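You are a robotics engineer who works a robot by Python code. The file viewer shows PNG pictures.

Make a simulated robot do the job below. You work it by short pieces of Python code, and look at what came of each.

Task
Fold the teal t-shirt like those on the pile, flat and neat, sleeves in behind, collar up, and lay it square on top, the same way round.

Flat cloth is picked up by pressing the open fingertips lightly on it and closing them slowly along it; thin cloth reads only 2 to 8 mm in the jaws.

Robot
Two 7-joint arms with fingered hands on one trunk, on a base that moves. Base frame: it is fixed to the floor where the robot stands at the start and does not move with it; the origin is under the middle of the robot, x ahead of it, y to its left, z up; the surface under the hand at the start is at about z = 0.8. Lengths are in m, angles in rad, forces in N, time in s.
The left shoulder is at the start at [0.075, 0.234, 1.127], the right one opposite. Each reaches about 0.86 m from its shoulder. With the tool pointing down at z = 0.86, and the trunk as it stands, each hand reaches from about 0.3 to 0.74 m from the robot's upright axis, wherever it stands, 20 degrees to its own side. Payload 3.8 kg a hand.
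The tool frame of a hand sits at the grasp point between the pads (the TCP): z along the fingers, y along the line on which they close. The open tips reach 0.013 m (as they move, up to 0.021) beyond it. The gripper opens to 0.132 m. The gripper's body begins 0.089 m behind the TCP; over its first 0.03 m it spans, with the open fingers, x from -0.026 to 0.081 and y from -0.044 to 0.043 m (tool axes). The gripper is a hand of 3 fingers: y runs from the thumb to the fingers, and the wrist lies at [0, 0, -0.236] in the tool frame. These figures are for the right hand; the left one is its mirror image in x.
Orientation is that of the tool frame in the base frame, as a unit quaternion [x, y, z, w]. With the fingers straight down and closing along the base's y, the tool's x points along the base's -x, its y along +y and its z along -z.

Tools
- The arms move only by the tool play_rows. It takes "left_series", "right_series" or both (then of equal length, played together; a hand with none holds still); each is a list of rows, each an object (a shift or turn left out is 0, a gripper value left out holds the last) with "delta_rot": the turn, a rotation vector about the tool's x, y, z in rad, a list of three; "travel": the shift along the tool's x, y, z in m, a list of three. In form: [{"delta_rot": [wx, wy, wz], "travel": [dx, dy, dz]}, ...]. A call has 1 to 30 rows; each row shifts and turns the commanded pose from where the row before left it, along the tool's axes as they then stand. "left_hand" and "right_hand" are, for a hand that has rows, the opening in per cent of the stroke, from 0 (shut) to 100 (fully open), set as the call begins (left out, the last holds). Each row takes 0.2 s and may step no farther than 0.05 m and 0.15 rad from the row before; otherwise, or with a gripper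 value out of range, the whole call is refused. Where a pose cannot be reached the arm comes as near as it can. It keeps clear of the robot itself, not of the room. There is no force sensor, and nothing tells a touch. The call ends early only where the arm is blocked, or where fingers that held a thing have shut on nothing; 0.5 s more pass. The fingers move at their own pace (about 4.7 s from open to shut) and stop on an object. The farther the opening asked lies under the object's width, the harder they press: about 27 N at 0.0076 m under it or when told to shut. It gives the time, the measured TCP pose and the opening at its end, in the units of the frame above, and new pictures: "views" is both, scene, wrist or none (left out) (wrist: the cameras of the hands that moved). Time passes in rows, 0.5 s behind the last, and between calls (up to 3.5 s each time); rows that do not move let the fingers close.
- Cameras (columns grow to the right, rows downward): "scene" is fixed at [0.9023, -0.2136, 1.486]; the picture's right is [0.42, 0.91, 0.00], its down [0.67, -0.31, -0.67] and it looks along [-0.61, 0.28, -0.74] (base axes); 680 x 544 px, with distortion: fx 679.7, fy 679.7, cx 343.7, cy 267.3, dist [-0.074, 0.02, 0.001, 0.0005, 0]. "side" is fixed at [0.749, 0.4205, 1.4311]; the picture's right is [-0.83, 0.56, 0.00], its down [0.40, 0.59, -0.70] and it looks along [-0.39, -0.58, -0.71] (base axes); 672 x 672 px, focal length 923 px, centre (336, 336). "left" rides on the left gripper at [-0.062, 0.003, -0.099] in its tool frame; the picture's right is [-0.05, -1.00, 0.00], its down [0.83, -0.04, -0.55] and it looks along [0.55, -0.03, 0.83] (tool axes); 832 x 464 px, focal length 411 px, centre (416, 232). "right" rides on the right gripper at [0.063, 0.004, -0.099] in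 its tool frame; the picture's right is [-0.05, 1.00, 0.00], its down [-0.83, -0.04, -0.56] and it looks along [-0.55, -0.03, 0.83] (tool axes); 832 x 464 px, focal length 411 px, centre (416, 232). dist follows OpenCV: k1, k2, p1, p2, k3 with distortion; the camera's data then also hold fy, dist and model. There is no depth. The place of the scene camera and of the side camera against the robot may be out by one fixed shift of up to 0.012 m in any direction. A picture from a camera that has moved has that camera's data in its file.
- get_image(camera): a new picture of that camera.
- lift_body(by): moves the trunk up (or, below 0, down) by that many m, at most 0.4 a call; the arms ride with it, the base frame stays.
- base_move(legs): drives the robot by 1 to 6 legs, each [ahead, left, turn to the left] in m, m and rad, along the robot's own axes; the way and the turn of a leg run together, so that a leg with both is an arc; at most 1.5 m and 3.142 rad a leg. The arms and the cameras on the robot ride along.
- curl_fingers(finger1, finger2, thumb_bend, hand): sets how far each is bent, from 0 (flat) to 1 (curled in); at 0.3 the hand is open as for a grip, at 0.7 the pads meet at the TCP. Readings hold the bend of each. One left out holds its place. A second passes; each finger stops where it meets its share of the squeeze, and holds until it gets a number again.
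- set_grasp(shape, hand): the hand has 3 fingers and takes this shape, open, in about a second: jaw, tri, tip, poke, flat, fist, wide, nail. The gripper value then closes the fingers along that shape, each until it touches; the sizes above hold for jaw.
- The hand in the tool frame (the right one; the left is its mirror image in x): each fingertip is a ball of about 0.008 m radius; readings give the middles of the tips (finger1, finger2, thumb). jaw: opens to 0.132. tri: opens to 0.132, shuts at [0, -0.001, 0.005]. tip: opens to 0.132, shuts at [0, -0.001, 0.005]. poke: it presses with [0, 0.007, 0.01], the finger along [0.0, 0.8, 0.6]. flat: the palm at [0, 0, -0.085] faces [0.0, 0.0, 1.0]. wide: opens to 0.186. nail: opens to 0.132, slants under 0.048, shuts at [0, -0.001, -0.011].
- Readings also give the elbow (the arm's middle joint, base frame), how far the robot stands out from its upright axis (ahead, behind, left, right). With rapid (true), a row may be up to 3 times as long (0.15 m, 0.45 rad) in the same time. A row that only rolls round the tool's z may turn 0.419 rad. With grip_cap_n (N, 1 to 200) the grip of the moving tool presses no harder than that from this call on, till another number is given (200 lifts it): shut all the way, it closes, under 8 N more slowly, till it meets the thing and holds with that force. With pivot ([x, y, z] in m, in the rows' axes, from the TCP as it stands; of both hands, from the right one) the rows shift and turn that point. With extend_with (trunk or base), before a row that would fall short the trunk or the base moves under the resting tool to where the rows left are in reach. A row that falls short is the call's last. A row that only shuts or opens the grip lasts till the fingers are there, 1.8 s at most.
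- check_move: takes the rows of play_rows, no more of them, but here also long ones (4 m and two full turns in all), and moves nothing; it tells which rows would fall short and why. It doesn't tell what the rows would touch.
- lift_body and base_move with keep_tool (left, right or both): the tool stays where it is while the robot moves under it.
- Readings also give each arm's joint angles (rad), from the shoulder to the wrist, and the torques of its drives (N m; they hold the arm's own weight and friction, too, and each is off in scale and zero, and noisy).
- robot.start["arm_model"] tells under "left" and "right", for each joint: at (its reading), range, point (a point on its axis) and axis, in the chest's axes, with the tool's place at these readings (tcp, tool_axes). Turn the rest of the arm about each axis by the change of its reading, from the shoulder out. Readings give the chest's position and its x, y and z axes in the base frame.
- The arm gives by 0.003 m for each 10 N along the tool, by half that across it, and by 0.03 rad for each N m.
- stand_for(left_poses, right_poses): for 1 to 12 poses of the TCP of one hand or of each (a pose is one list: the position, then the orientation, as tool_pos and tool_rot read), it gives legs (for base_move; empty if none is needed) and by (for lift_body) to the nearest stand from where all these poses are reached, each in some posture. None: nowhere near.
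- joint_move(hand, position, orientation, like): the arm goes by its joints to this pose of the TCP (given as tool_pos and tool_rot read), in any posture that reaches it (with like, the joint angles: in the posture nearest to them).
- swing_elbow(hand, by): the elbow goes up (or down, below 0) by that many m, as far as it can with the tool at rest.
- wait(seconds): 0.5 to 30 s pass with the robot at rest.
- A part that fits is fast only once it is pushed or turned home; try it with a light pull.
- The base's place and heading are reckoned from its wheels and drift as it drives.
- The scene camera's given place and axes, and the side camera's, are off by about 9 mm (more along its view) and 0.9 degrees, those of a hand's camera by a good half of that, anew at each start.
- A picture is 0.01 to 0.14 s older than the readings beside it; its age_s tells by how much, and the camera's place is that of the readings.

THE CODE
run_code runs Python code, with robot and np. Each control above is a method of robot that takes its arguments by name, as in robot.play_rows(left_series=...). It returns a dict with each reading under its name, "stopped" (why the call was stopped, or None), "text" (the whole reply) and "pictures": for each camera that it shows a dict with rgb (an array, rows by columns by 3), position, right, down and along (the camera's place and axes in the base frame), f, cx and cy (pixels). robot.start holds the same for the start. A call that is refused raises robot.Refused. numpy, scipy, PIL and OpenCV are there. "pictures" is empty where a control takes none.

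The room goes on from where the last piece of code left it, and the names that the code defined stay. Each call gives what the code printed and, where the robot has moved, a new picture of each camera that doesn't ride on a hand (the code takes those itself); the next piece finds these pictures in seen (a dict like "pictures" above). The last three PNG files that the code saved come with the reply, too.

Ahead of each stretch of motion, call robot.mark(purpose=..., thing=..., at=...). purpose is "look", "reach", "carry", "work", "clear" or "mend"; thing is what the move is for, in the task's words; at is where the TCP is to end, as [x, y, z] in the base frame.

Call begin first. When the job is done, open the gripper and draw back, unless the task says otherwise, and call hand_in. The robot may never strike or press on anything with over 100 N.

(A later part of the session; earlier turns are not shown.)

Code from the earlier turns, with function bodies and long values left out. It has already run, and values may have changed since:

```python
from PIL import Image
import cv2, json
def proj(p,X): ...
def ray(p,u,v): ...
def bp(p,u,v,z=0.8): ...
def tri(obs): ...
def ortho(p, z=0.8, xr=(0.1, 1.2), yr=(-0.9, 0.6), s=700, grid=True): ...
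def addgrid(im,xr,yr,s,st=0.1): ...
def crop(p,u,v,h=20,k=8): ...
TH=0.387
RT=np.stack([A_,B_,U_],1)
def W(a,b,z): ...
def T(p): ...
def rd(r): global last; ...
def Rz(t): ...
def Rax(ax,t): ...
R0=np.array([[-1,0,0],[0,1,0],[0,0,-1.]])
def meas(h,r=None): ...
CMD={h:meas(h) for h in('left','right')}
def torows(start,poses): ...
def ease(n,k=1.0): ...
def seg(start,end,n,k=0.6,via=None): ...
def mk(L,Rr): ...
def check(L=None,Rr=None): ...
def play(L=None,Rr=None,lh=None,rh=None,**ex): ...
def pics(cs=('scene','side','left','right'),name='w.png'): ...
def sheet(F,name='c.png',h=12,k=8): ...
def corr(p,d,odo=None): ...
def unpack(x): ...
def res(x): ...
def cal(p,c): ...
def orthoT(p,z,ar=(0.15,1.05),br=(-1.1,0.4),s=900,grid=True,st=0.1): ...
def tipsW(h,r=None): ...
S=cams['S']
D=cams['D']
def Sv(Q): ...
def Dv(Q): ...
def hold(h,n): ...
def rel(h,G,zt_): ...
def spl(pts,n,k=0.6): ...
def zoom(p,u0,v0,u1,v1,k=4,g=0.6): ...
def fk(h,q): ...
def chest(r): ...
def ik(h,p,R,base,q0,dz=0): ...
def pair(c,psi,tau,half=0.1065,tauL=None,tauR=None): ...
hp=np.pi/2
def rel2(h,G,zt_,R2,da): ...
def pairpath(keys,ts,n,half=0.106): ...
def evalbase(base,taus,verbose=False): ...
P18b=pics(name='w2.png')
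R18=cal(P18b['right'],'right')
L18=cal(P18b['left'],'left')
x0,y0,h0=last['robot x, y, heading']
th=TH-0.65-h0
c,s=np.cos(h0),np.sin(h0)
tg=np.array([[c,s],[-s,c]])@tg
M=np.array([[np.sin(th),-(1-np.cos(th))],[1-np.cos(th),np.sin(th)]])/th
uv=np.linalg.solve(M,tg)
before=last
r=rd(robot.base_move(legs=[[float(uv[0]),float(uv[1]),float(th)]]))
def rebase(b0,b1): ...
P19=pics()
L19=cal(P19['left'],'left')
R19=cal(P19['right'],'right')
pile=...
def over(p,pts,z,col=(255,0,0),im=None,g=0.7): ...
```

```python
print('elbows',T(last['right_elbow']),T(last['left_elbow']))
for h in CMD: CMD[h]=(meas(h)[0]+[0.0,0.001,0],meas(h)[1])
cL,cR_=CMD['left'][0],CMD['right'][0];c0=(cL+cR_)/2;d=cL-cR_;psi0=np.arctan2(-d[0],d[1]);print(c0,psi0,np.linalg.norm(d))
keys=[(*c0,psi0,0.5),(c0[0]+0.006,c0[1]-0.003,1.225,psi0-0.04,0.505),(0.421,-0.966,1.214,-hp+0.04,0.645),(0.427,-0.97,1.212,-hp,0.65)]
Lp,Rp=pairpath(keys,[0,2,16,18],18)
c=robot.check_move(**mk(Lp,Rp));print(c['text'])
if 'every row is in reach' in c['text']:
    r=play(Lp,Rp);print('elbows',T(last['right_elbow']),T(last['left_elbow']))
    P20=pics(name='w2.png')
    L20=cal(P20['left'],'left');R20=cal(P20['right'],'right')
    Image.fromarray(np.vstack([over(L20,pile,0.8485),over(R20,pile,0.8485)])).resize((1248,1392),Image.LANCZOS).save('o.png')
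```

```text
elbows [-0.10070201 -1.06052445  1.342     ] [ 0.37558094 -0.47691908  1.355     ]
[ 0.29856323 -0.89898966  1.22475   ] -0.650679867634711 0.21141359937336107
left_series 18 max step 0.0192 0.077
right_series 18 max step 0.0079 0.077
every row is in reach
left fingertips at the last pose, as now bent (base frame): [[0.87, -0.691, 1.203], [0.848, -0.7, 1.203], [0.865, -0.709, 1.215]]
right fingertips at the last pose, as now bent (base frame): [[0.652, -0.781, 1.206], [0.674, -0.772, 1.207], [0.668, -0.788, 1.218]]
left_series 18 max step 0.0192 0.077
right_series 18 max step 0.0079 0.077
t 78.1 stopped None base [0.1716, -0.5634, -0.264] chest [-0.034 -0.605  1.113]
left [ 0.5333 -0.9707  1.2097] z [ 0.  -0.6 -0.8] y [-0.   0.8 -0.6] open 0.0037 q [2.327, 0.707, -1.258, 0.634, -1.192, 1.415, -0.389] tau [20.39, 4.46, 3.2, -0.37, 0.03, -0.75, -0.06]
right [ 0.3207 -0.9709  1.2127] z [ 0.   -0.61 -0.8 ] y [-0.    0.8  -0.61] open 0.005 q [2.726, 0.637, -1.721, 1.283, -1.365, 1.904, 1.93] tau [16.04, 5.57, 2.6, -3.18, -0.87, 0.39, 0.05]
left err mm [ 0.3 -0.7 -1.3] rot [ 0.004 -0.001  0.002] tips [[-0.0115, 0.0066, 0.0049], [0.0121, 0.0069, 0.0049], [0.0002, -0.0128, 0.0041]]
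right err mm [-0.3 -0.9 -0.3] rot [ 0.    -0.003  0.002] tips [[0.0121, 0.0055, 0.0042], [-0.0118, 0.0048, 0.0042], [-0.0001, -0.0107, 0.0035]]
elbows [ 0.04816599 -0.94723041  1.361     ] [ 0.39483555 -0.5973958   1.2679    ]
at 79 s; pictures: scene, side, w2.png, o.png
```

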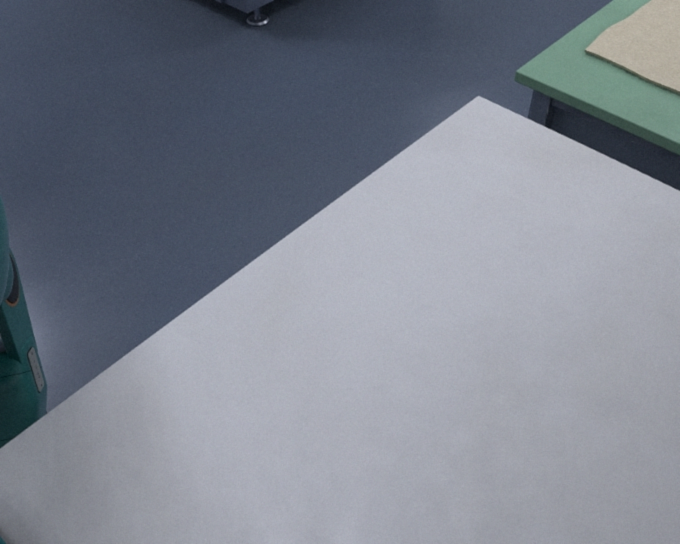

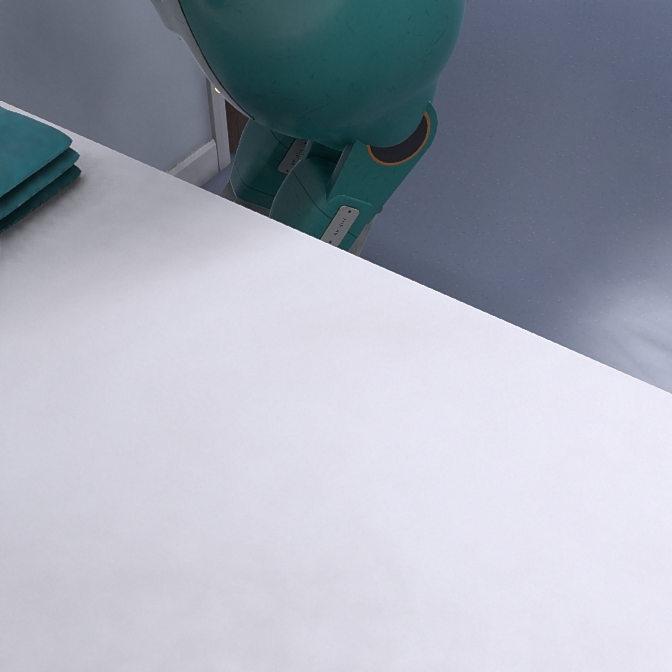

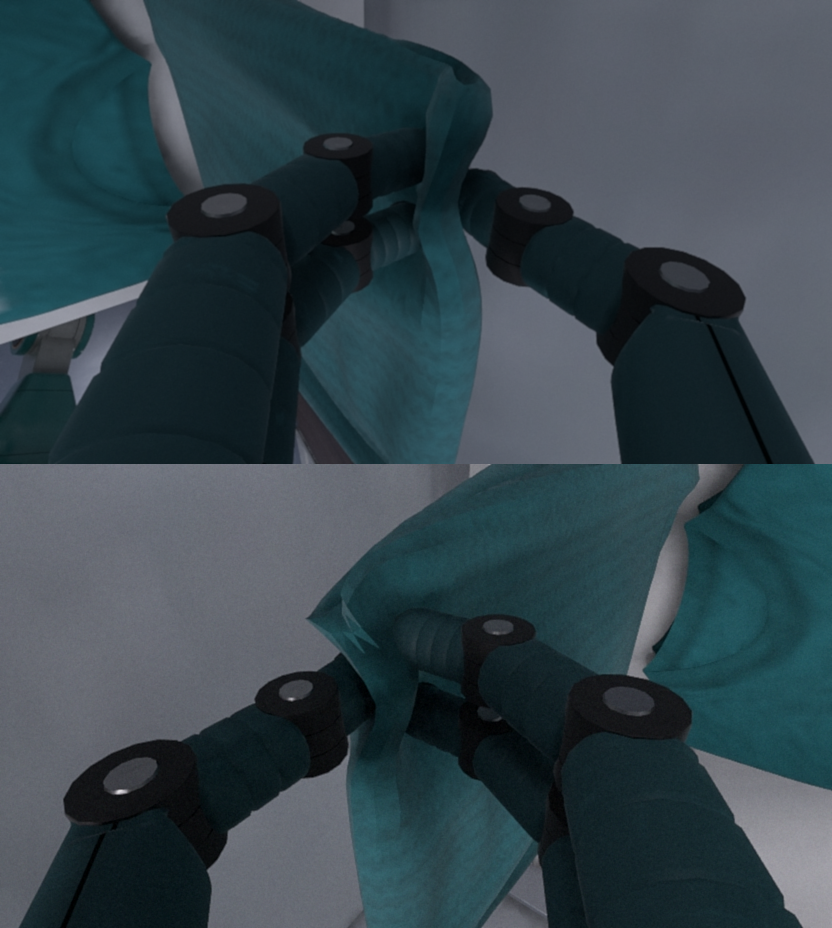

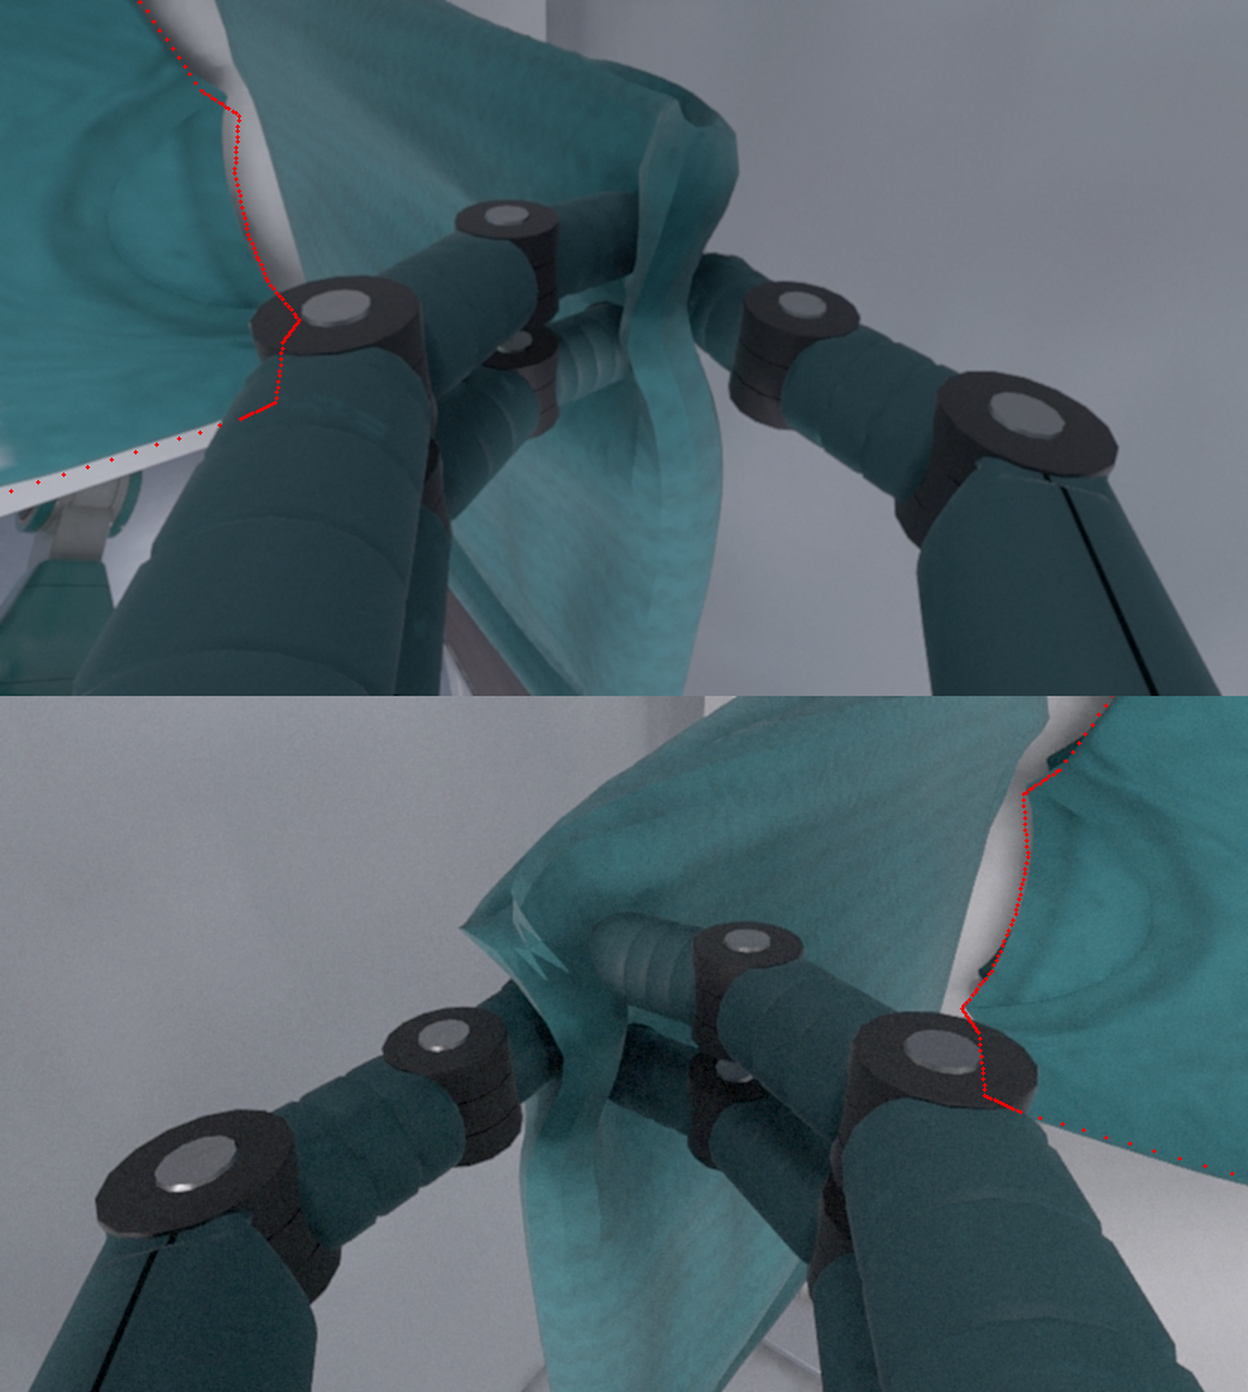

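```python
keys=[(0.427,-0.97,1.212,-hp,0.65),(0.428,-0.964,1.198,-hp,0.645),(0.429,-0.945,1.168,-hp,0.63),(0.428,-0.80,1.03,-hp,0.5),(0.426,-0.665,0.905,-hp,0.36),(0.426,-0.655,0.897,-hp,0.35)]
Lp,Rp=pairpath(keys,[0,2,5,16,26.5,28],28)
c=robot.check_move(**mk(Lp,Rp));print(c['text'])
if 'every row is in reach' in c['text']:
    robot.mark(purpose='carry',thing='folded teal t-shirt: lay it on the pile',at=W(0.32,-0.627,0.881).tolist())
    r=play(Lp,Rp);print('elbows',T(last['right_elbow']),T(last['left_elbow']))
    P21=pics(name='w2.png')
    L21=cal(P21['left'],'left');R21=cal(P21['right'],'right')
    Image.fromarray(np.vstack([over(L21,pile+[0.004,0.003],0.8485),over(R21,pile+[0.004,0.003],0.8485)])).resize((1248,1392),Image.LANCZOS).save('o.png')
```

```text
left_series 28 max step 0.0198 0.015
right_series 28 max step 0.0198 0.015
every row is in reach
left fingertips at the last pose, as now bent (base frame): [[0.749, -0.397, 0.889], [0.727, -0.406, 0.889], [0.745, -0.418, 0.897]]
right fingertips at the last pose, as now bent (base frame): [[0.531, -0.488, 0.892], [0.554, -0.48, 0.893], [0.548, -0.498, 0.899]]
left_series 28 max step 0.0198 0.015
right_series 28 max step 0.0198 0.015
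t 85.0 stopped None base [0.1716, -0.5634, -0.264] chest [-0.034 -0.604  1.114]
left [ 0.5321 -0.6553  0.8961] z [ 0.   -0.35 -0.94] y [-0.    0.94 -0.35] open 0.0042 q [1.689, 1.628, -1.396, 1.909, -1.328, 1.009, -0.297] tau [11.09, 5.57, 5.56, -0.98, -0.13, -0.17, -0.1]
right [ 0.3198 -0.6568  0.8977] z [-0.   -0.35 -0.94] y [-0.    0.94 -0.35] open 0.0053 q [2.44, -0.024, -1.655, 1.36, -1.262, 1.491, 2.71] tau [13.7, 8.11, 3.51, -2.05, -0.07, 0.19, -0.02]
left err mm [ 0.1 -0.3  0.1] rot [-0.004  0.     0.001] tips [[-0.0123, 0.008, 0.0059], [0.0121, 0.0081, 0.0052], [0.0005, -0.0121, 0.0033]]
right err mm [-0.2 -1.8 -0.3] rot [-0.004  0.002  0.003] tips [[0.0121, 0.0055, 0.0042], [-0.0118, 0.0048, 0.0042], [-0.0005, -0.0103, 0.0024]]
elbows [ 0.17108204 -0.81256099  1.2239    ] [ 0.42893567 -0.29910568  1.1788    ]
at 85 s; pictures: scene, side, w2.png, o.png
```

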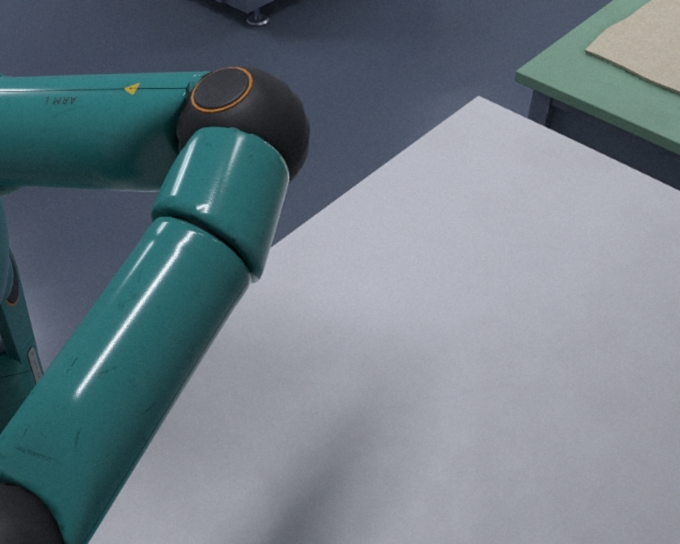

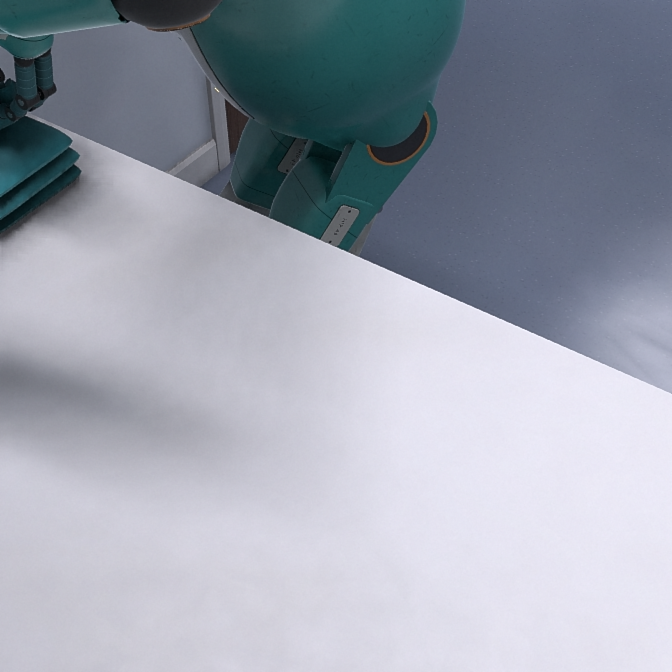

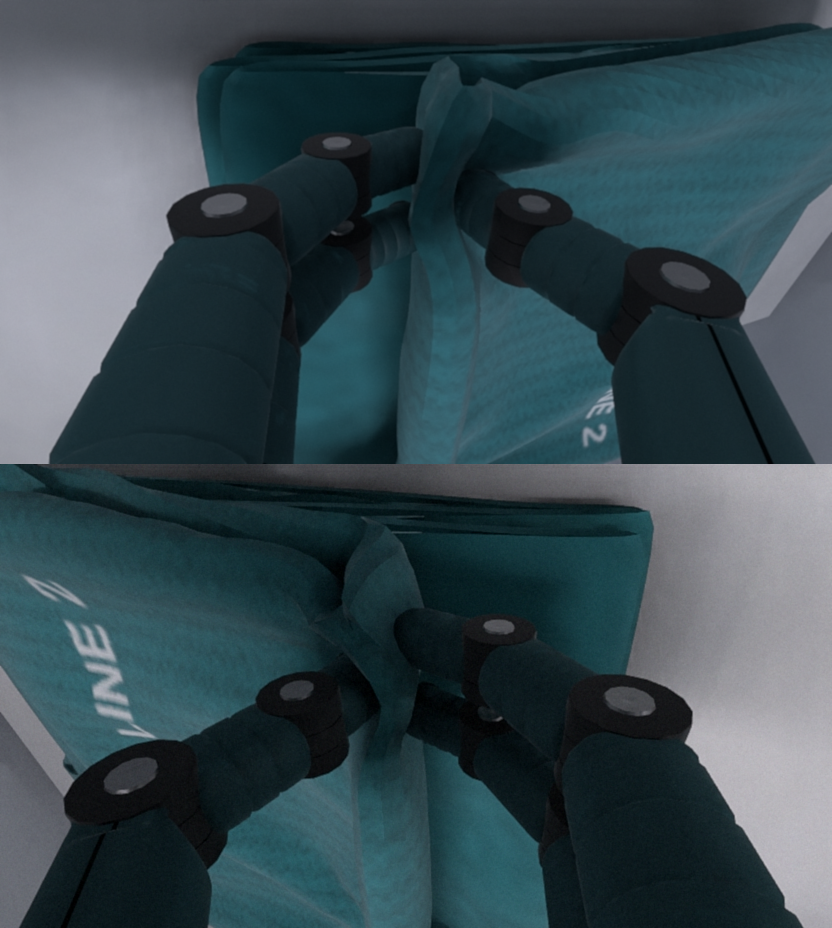

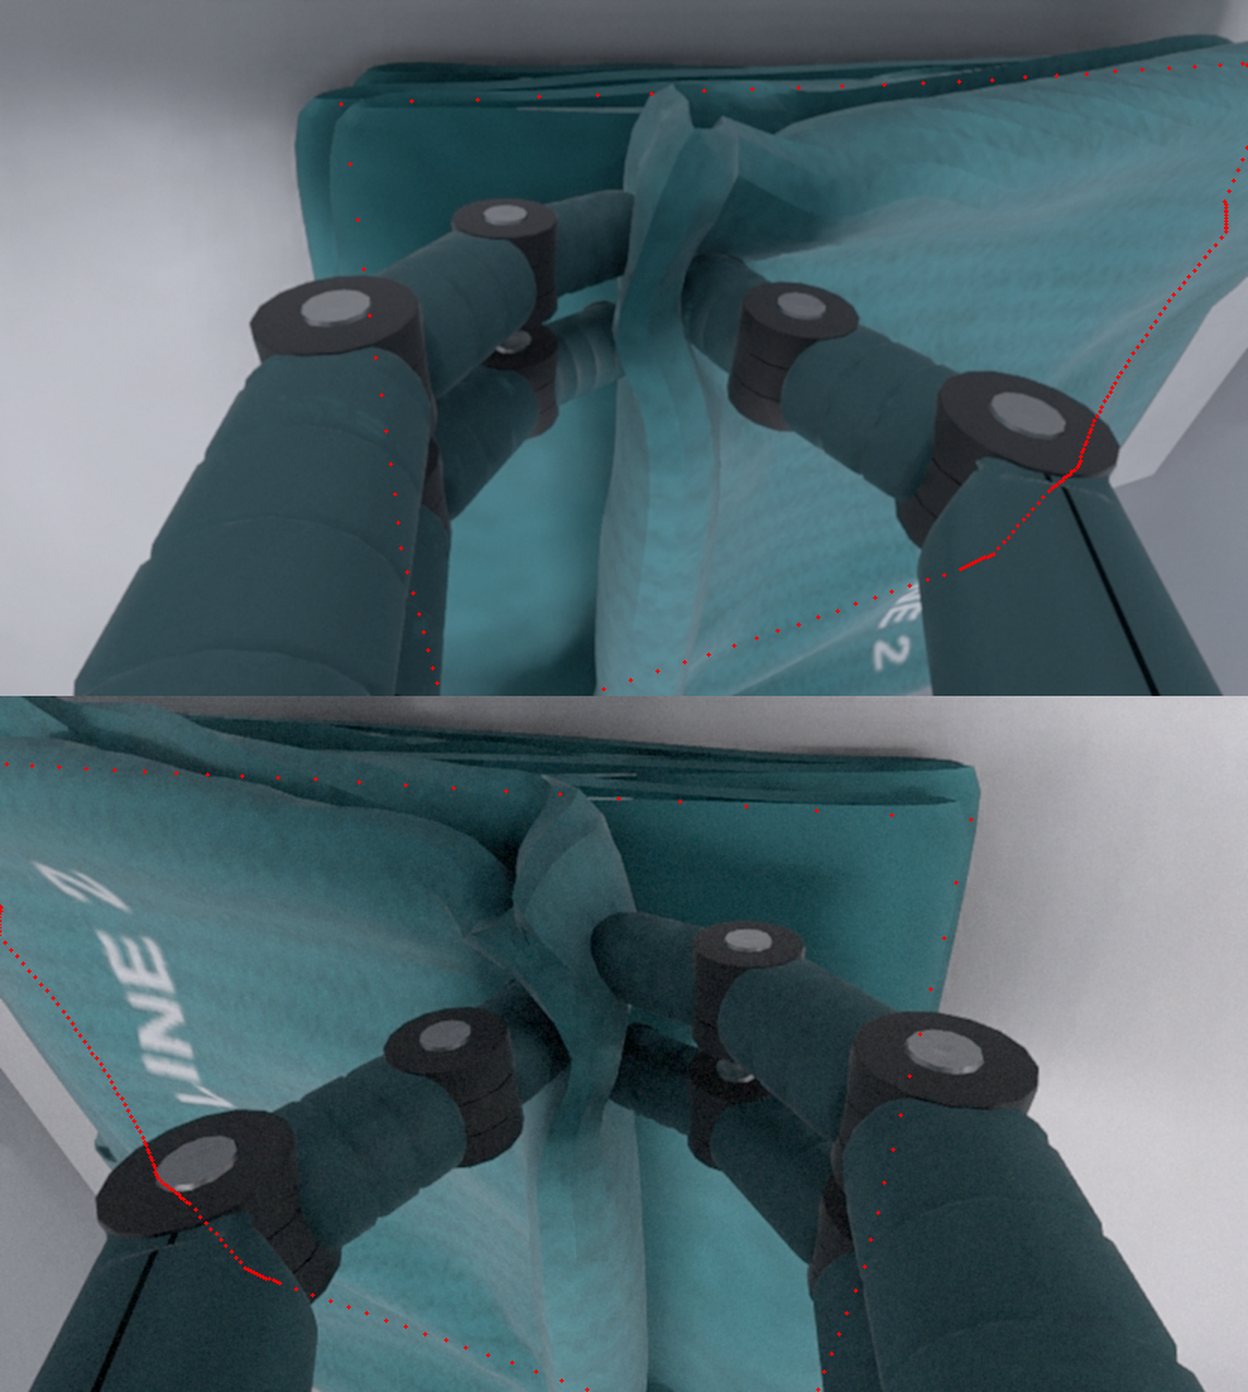

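```python
print(T(bp(L21,220,100,0.8485)),T(bp(L21,300,70,0.8485)),T(bp(R21,645,100,0.8485)),T(bp(R21,560,71,0.8485)))
keys=[(0.426,-0.655,0.897,-hp,0.35),(0.425,-0.638,0.887,-hp,0.35),(0.4245,-0.622,0.882,-hp,0.35)]
Lp,Rp=pairpath(keys,[0,3,6],6)
c=robot.check_move(**mk(Lp,Rp));print(c['text'])
if 'every row is in reach' in c['text']:
    r=play(Lp,Rp)
    P22=pics(name='w2.png')
    Image.fromarray(zoom(P22['side'],0,40,200,260,4,0.8)).save('z.png')
```

```text
[ 0.55078048 -0.60308584  0.8485    ] [ 0.55900577 -0.62842072  0.8485    ] [ 0.29791877 -0.60044403  0.8485    ] [ 0.29074224 -0.6248413   0.8485    ]
left_series 6 max step 0.007 0.0
right_series 6 max step 0.007 0.0
every row is in reach
left fingertips at the last pose, as now bent (base frame): [[0.735, -0.367, 0.873], [0.713, -0.375, 0.874], [0.731, -0.388, 0.883]]
right fingertips at the last pose, as now bent (base frame): [[0.517, -0.458, 0.877], [0.54, -0.45, 0.878], [0.534, -0.467, 0.885]]
left_series 6 max step 0.007 0.0
right_series 6 max step 0.007 0.0
t 86.8 stopped None base [0.1716, -0.5634, -0.264] chest [-0.034 -0.605  1.114]
left [ 0.5302 -0.6233  0.8817] z [ 0.   -0.35 -0.94] y [-0.    0.94 -0.35] open 0.0042 q [1.63, 1.709, -1.407, 1.951, -1.312, 0.955, -0.363] tau [9.83, 6.93, 5.21, -0.7, -0.2, 0.09, -0.07]
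right [ 0.3183 -0.6244  0.8835] z [-0.   -0.35 -0.94] y [-0.    0.94 -0.35] open 0.0051 q [2.44, -0.129, -1.649, 1.267, -1.257, 1.494, 2.724] tau [12.09, 7.36, 3.35, -2.53, 0.39, -0.33, 0.02]
left err mm [-0.3 -1.3  0.7] rot [-0.004  0.     0.001] tips [[-0.0123, 0.008, 0.0059], [0.0121, 0.0081, 0.0052], [0.0005, -0.0121, 0.0033]]
right err mm [-0.2 -2.4  0.5] rot [-0.004  0.002  0.003] tips [[0.0125, 0.006, 0.0058], [-0.0118, 0.0048, 0.0042], [-0.0005, -0.0103, 0.0024]]
at 87 s; pictures: scene, side, w2.png, z.png
```

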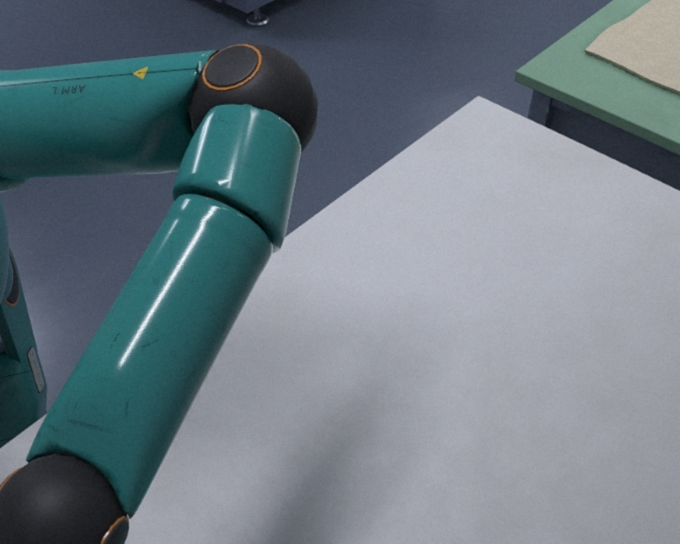

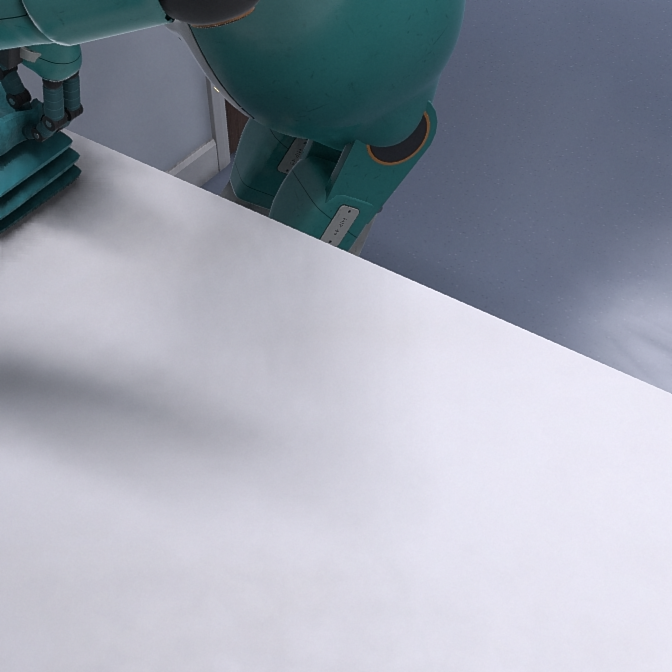

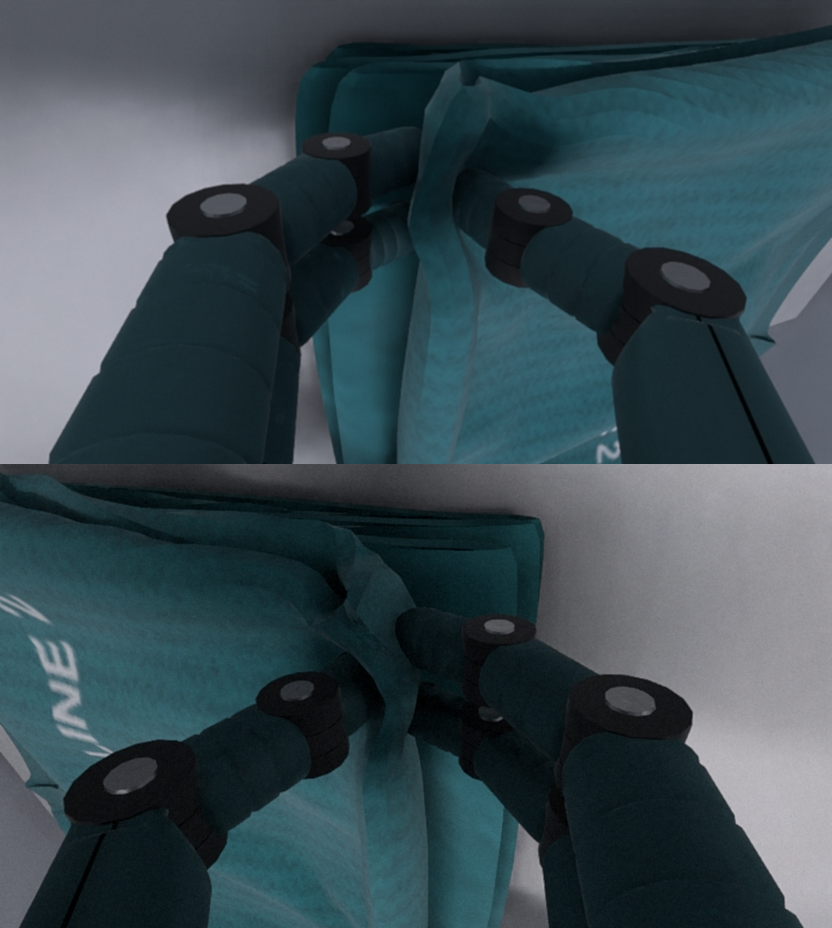

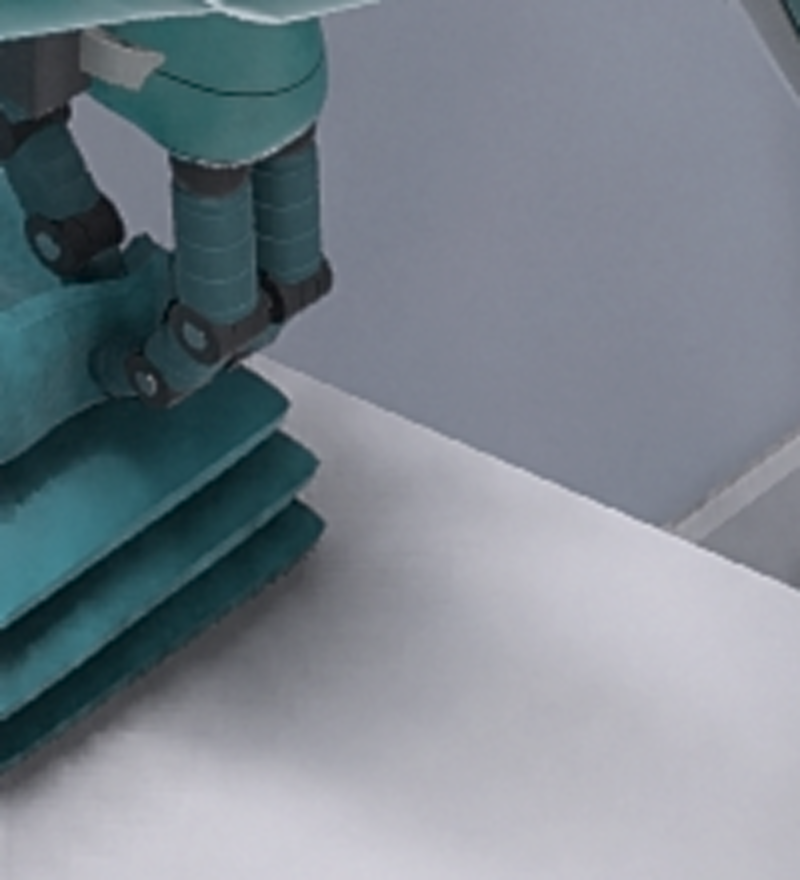

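```python
def rel3(h,goal,R2):
    p,R=CMD[h]
    s=seg((p,R),(p+[0,0.012,0.002],R),4,k=0)
    s+=seg(s[-1],(p+[0,0.017,0.022],R),3,k=0)
    q=s[-1][0]
    s+=seg(s[-1],(goal,R2),16,k=0.7,via=(q[0],q[1],q[2]+0.15))
    return s
Lp=rel3('left',(0.52,-0.52,1.08),Rax([1,0,0],-0.35)@R0)
Rp=rel3('right',(0.35,-0.76,1.13),Rax([1,0,0],-0.1)@R0)
c=robot.check_move(**mk(Lp,Rp));print(c['text'])
if 'every row is in reach' in c['text']:
    robot.mark(purpose='clear',thing='folded teal t-shirt on the pile',at=W(0.35,-0.76,1.13).tolist())
    r=play(Lp,Rp,lh=100,rh=100)
    P23=pics(name='w2.png')
    Image.fromarray(zoom(P23['side'],0,40,200,260,4,0.8)).save('z.png')
    L23=cal(P23['left'],'left');R23=cal(P23['right'],'right')
    Image.fromarray(np.vstack([over(L23,pile+[0.003,0.003],0.8485),over(R23,pile+[0.003,0.003],0.8485)])).resize((1248,1392),Image.LANCZOS).save('o.png')
```

```text
left_series 23 max step 0.0181 0.0
right_series 23 max step 0.0234 0.021
every row is in reach
left fingertips at the last pose, as now bent (base frame): [[0.687, -0.277, 1.072], [0.665, -0.285, 1.073], [0.683, -0.297, 1.082]]
right fingertips at the last pose, as now bent (base frame): [[0.598, -0.572, 1.125], [0.621, -0.564, 1.126], [0.615, -0.583, 1.13]]
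left_series 23 max step 0.0181 0.0
right_series 23 max step 0.0234 0.021
t 91.9 stopped None base [0.1716, -0.5634, -0.264] chest [-0.034 -0.605  1.113]
left [ 0.5197 -0.521   1.0807] z [ 0.   -0.34 -0.94] y [ 0.    0.94 -0.34] open 0.1311 q [1.984, 2.018, -1.265, 1.876, -1.012, 1.513, -0.539] tau [5.36, 0.67, 5.57, -1.81, 0.17, -0.23, 0.01]
right [ 0.3498 -0.7615  1.1303] z [-0.  -0.1 -1. ] y [-0.   1.  -0.1] open 0.1315 q [2.539, 0.398, -1.381, 1.18, -1.087, 1.785, 2.279] tau [16.38, 6.51, 3.53, -2.61, -0.03, 0.25, 0.03]
left err mm [-0.3 -1.   0.7] rot [ 0.002 -0.001 -0.001] tips [[-0.0117, 0.0736, 0.0066], [0.0115, 0.0735, 0.005], [0.0004, -0.0749, 0.0046]]
right err mm [-0.2 -1.5  0.3] rot [0.001 0.003 0.004] tips [[0.0122, 0.0742, 0.0051], [-0.0121, 0.0738, 0.0053], [0.0001, -0.0756, 0.004]]
at 92 s; pictures: scene, side, w2.png, z.png, o.png
```

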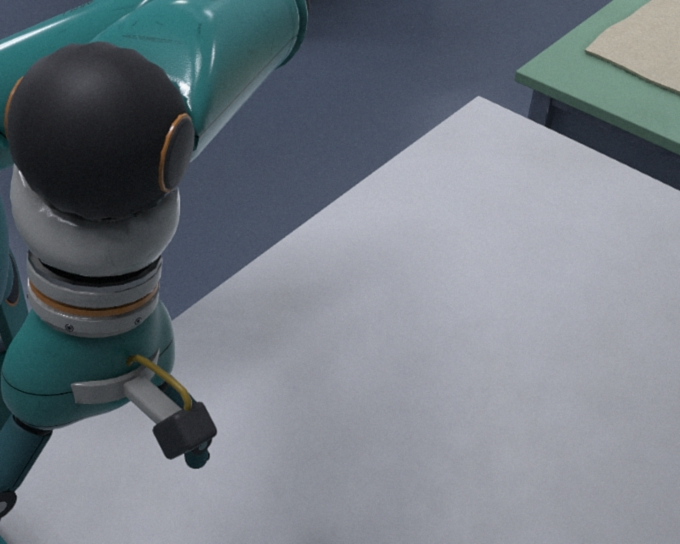

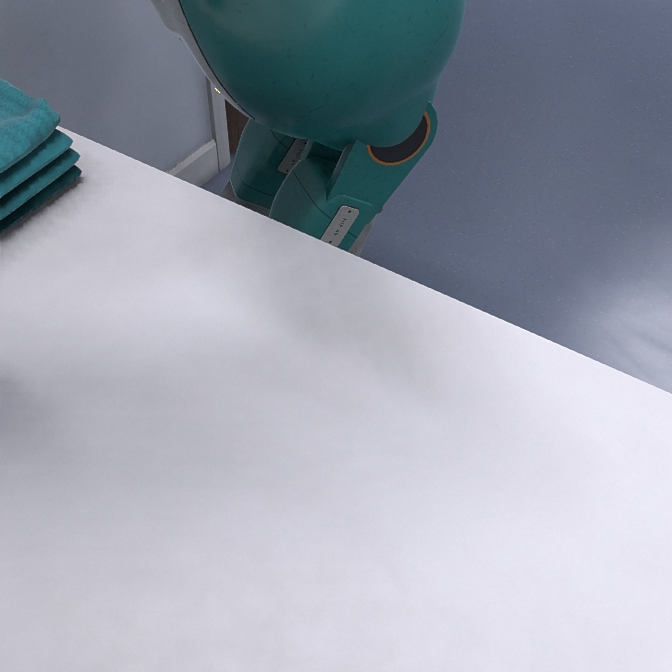

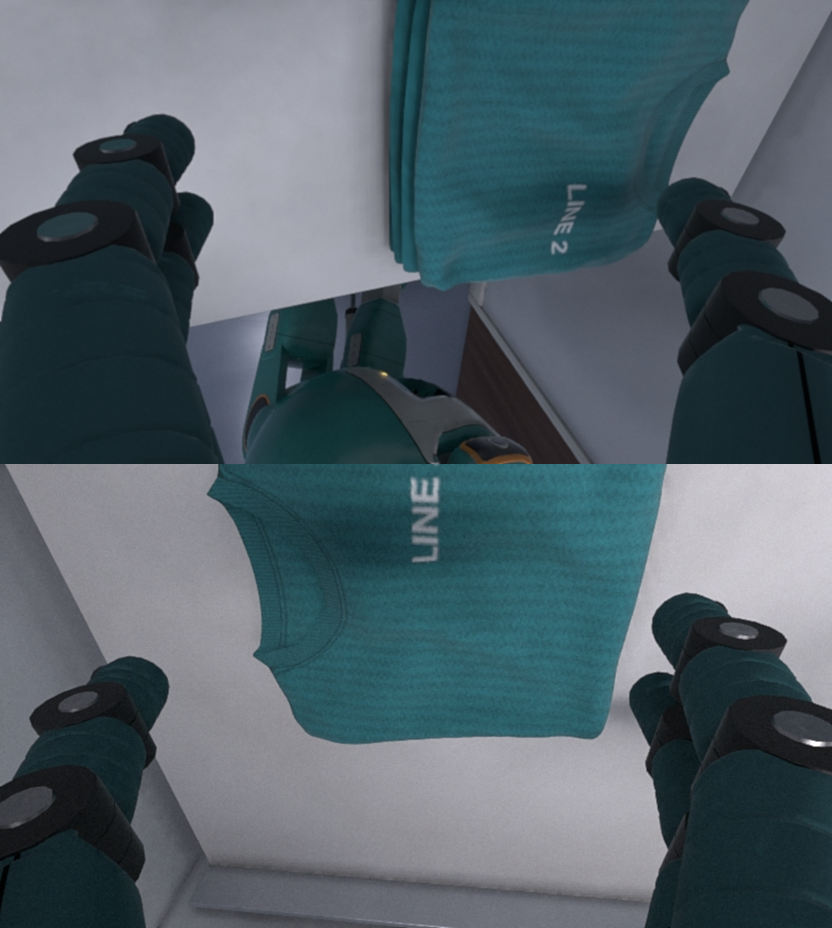

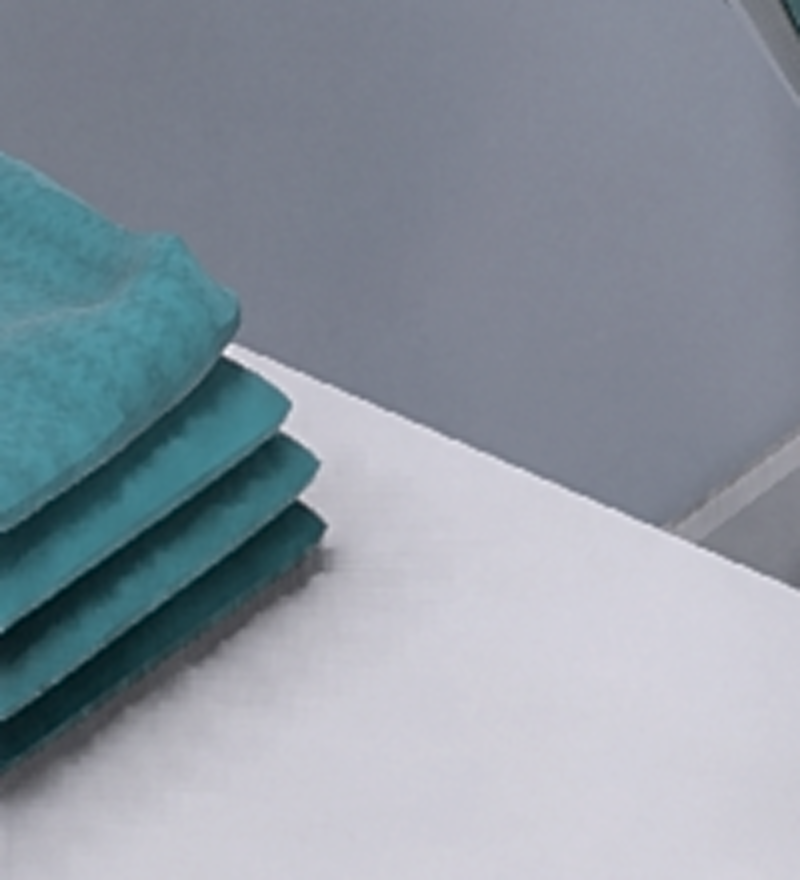

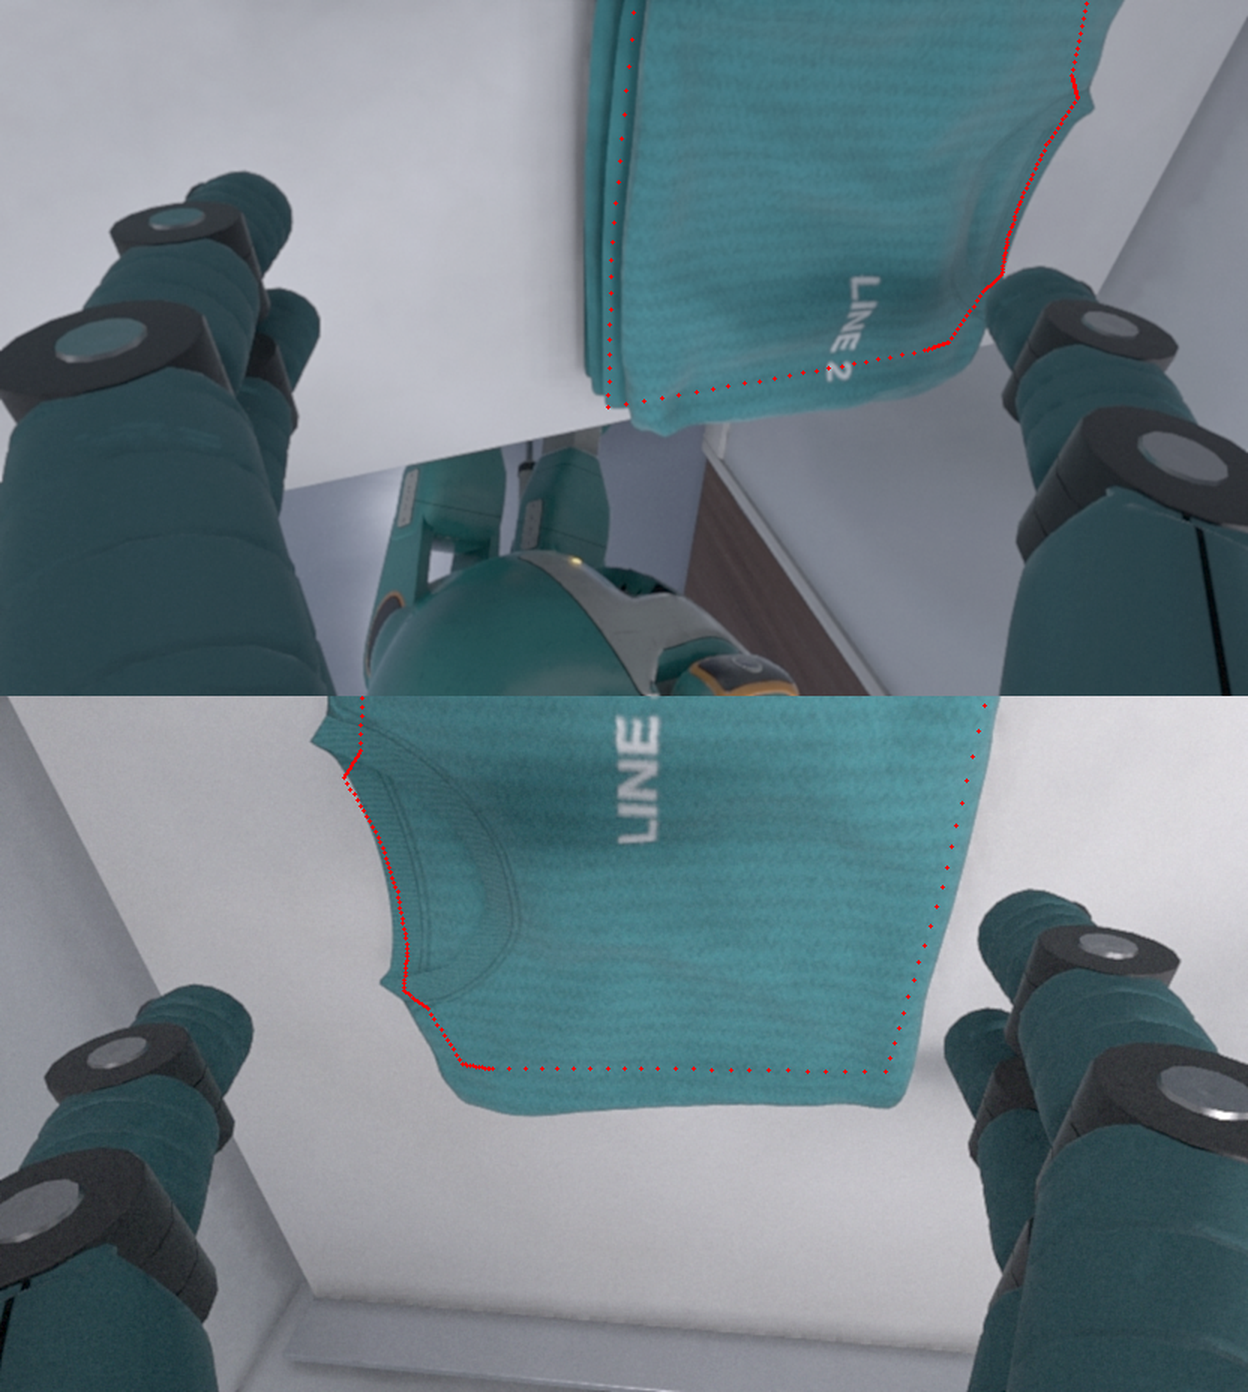

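```python
for n,a,b in[('tipFar',(730,70),(253,191)),('Lbot',(568,185),(437,97)),('Ltop',(586,186),(413,96)),('Ebot',(562,233),(438,14))]:
    X_,e=tri([(L23,*a),(R23,*b)]);print(n,T(X_).round(3),e)
X_,e=tri([(L23,443,290),(cal(P23['side'],'side'),44,98)]);print('corner bump',T(X_).round(3),e)
ar=(0.25,0.62);br=(-1.0,-0.56);s=1700
def ov(p,z):
    im=orthoT(p,z,ar,br,s,st=0.05);im=((im/255.)**0.75*255).astype(np.uint8)
    pts=np.array([[(br[1]-b)*s,(ar[1]-a)*s] for a,b in pile+[0.003,0.003]]).astype(np.int32)
    cv2.polylines(im,[pts],True,(255,0,0),1);return im
Image.fromarray(np.hstack([ov(L23,0.876),ov(R23,0.876)])).save('o.png')
Image.fromarray(zoom(P23['left'],370,0,790,310,3,0.7)).save('z.png')
Image.fromarray(zoom(P23['right'],190,0,690,300,3,0.7)).save('z2.png')
```

```text
tipFar [ 0.49  -0.968  0.851] [array([-1.9,  0.8]), array([-0.9,  1.3])]
Lbot [ 0.387 -0.768  0.874] [array([-0.8,  0.5]), array([-0.7,  0.8])]
Ltop [ 0.385 -0.788  0.878] [array([-1.1,  0.7]), array([-1. ,  1.2])]
Ebot [ 0.328 -0.769  0.881] [array([-3.7,  2.8]), array([-4.6,  5.5])]
corner bump [ 0.297 -0.626  0.896] [array([0.2, 1.5]), array([-0.5,  1.3])]
at 92 s; pictures: o.png, z.png, z2.png
```

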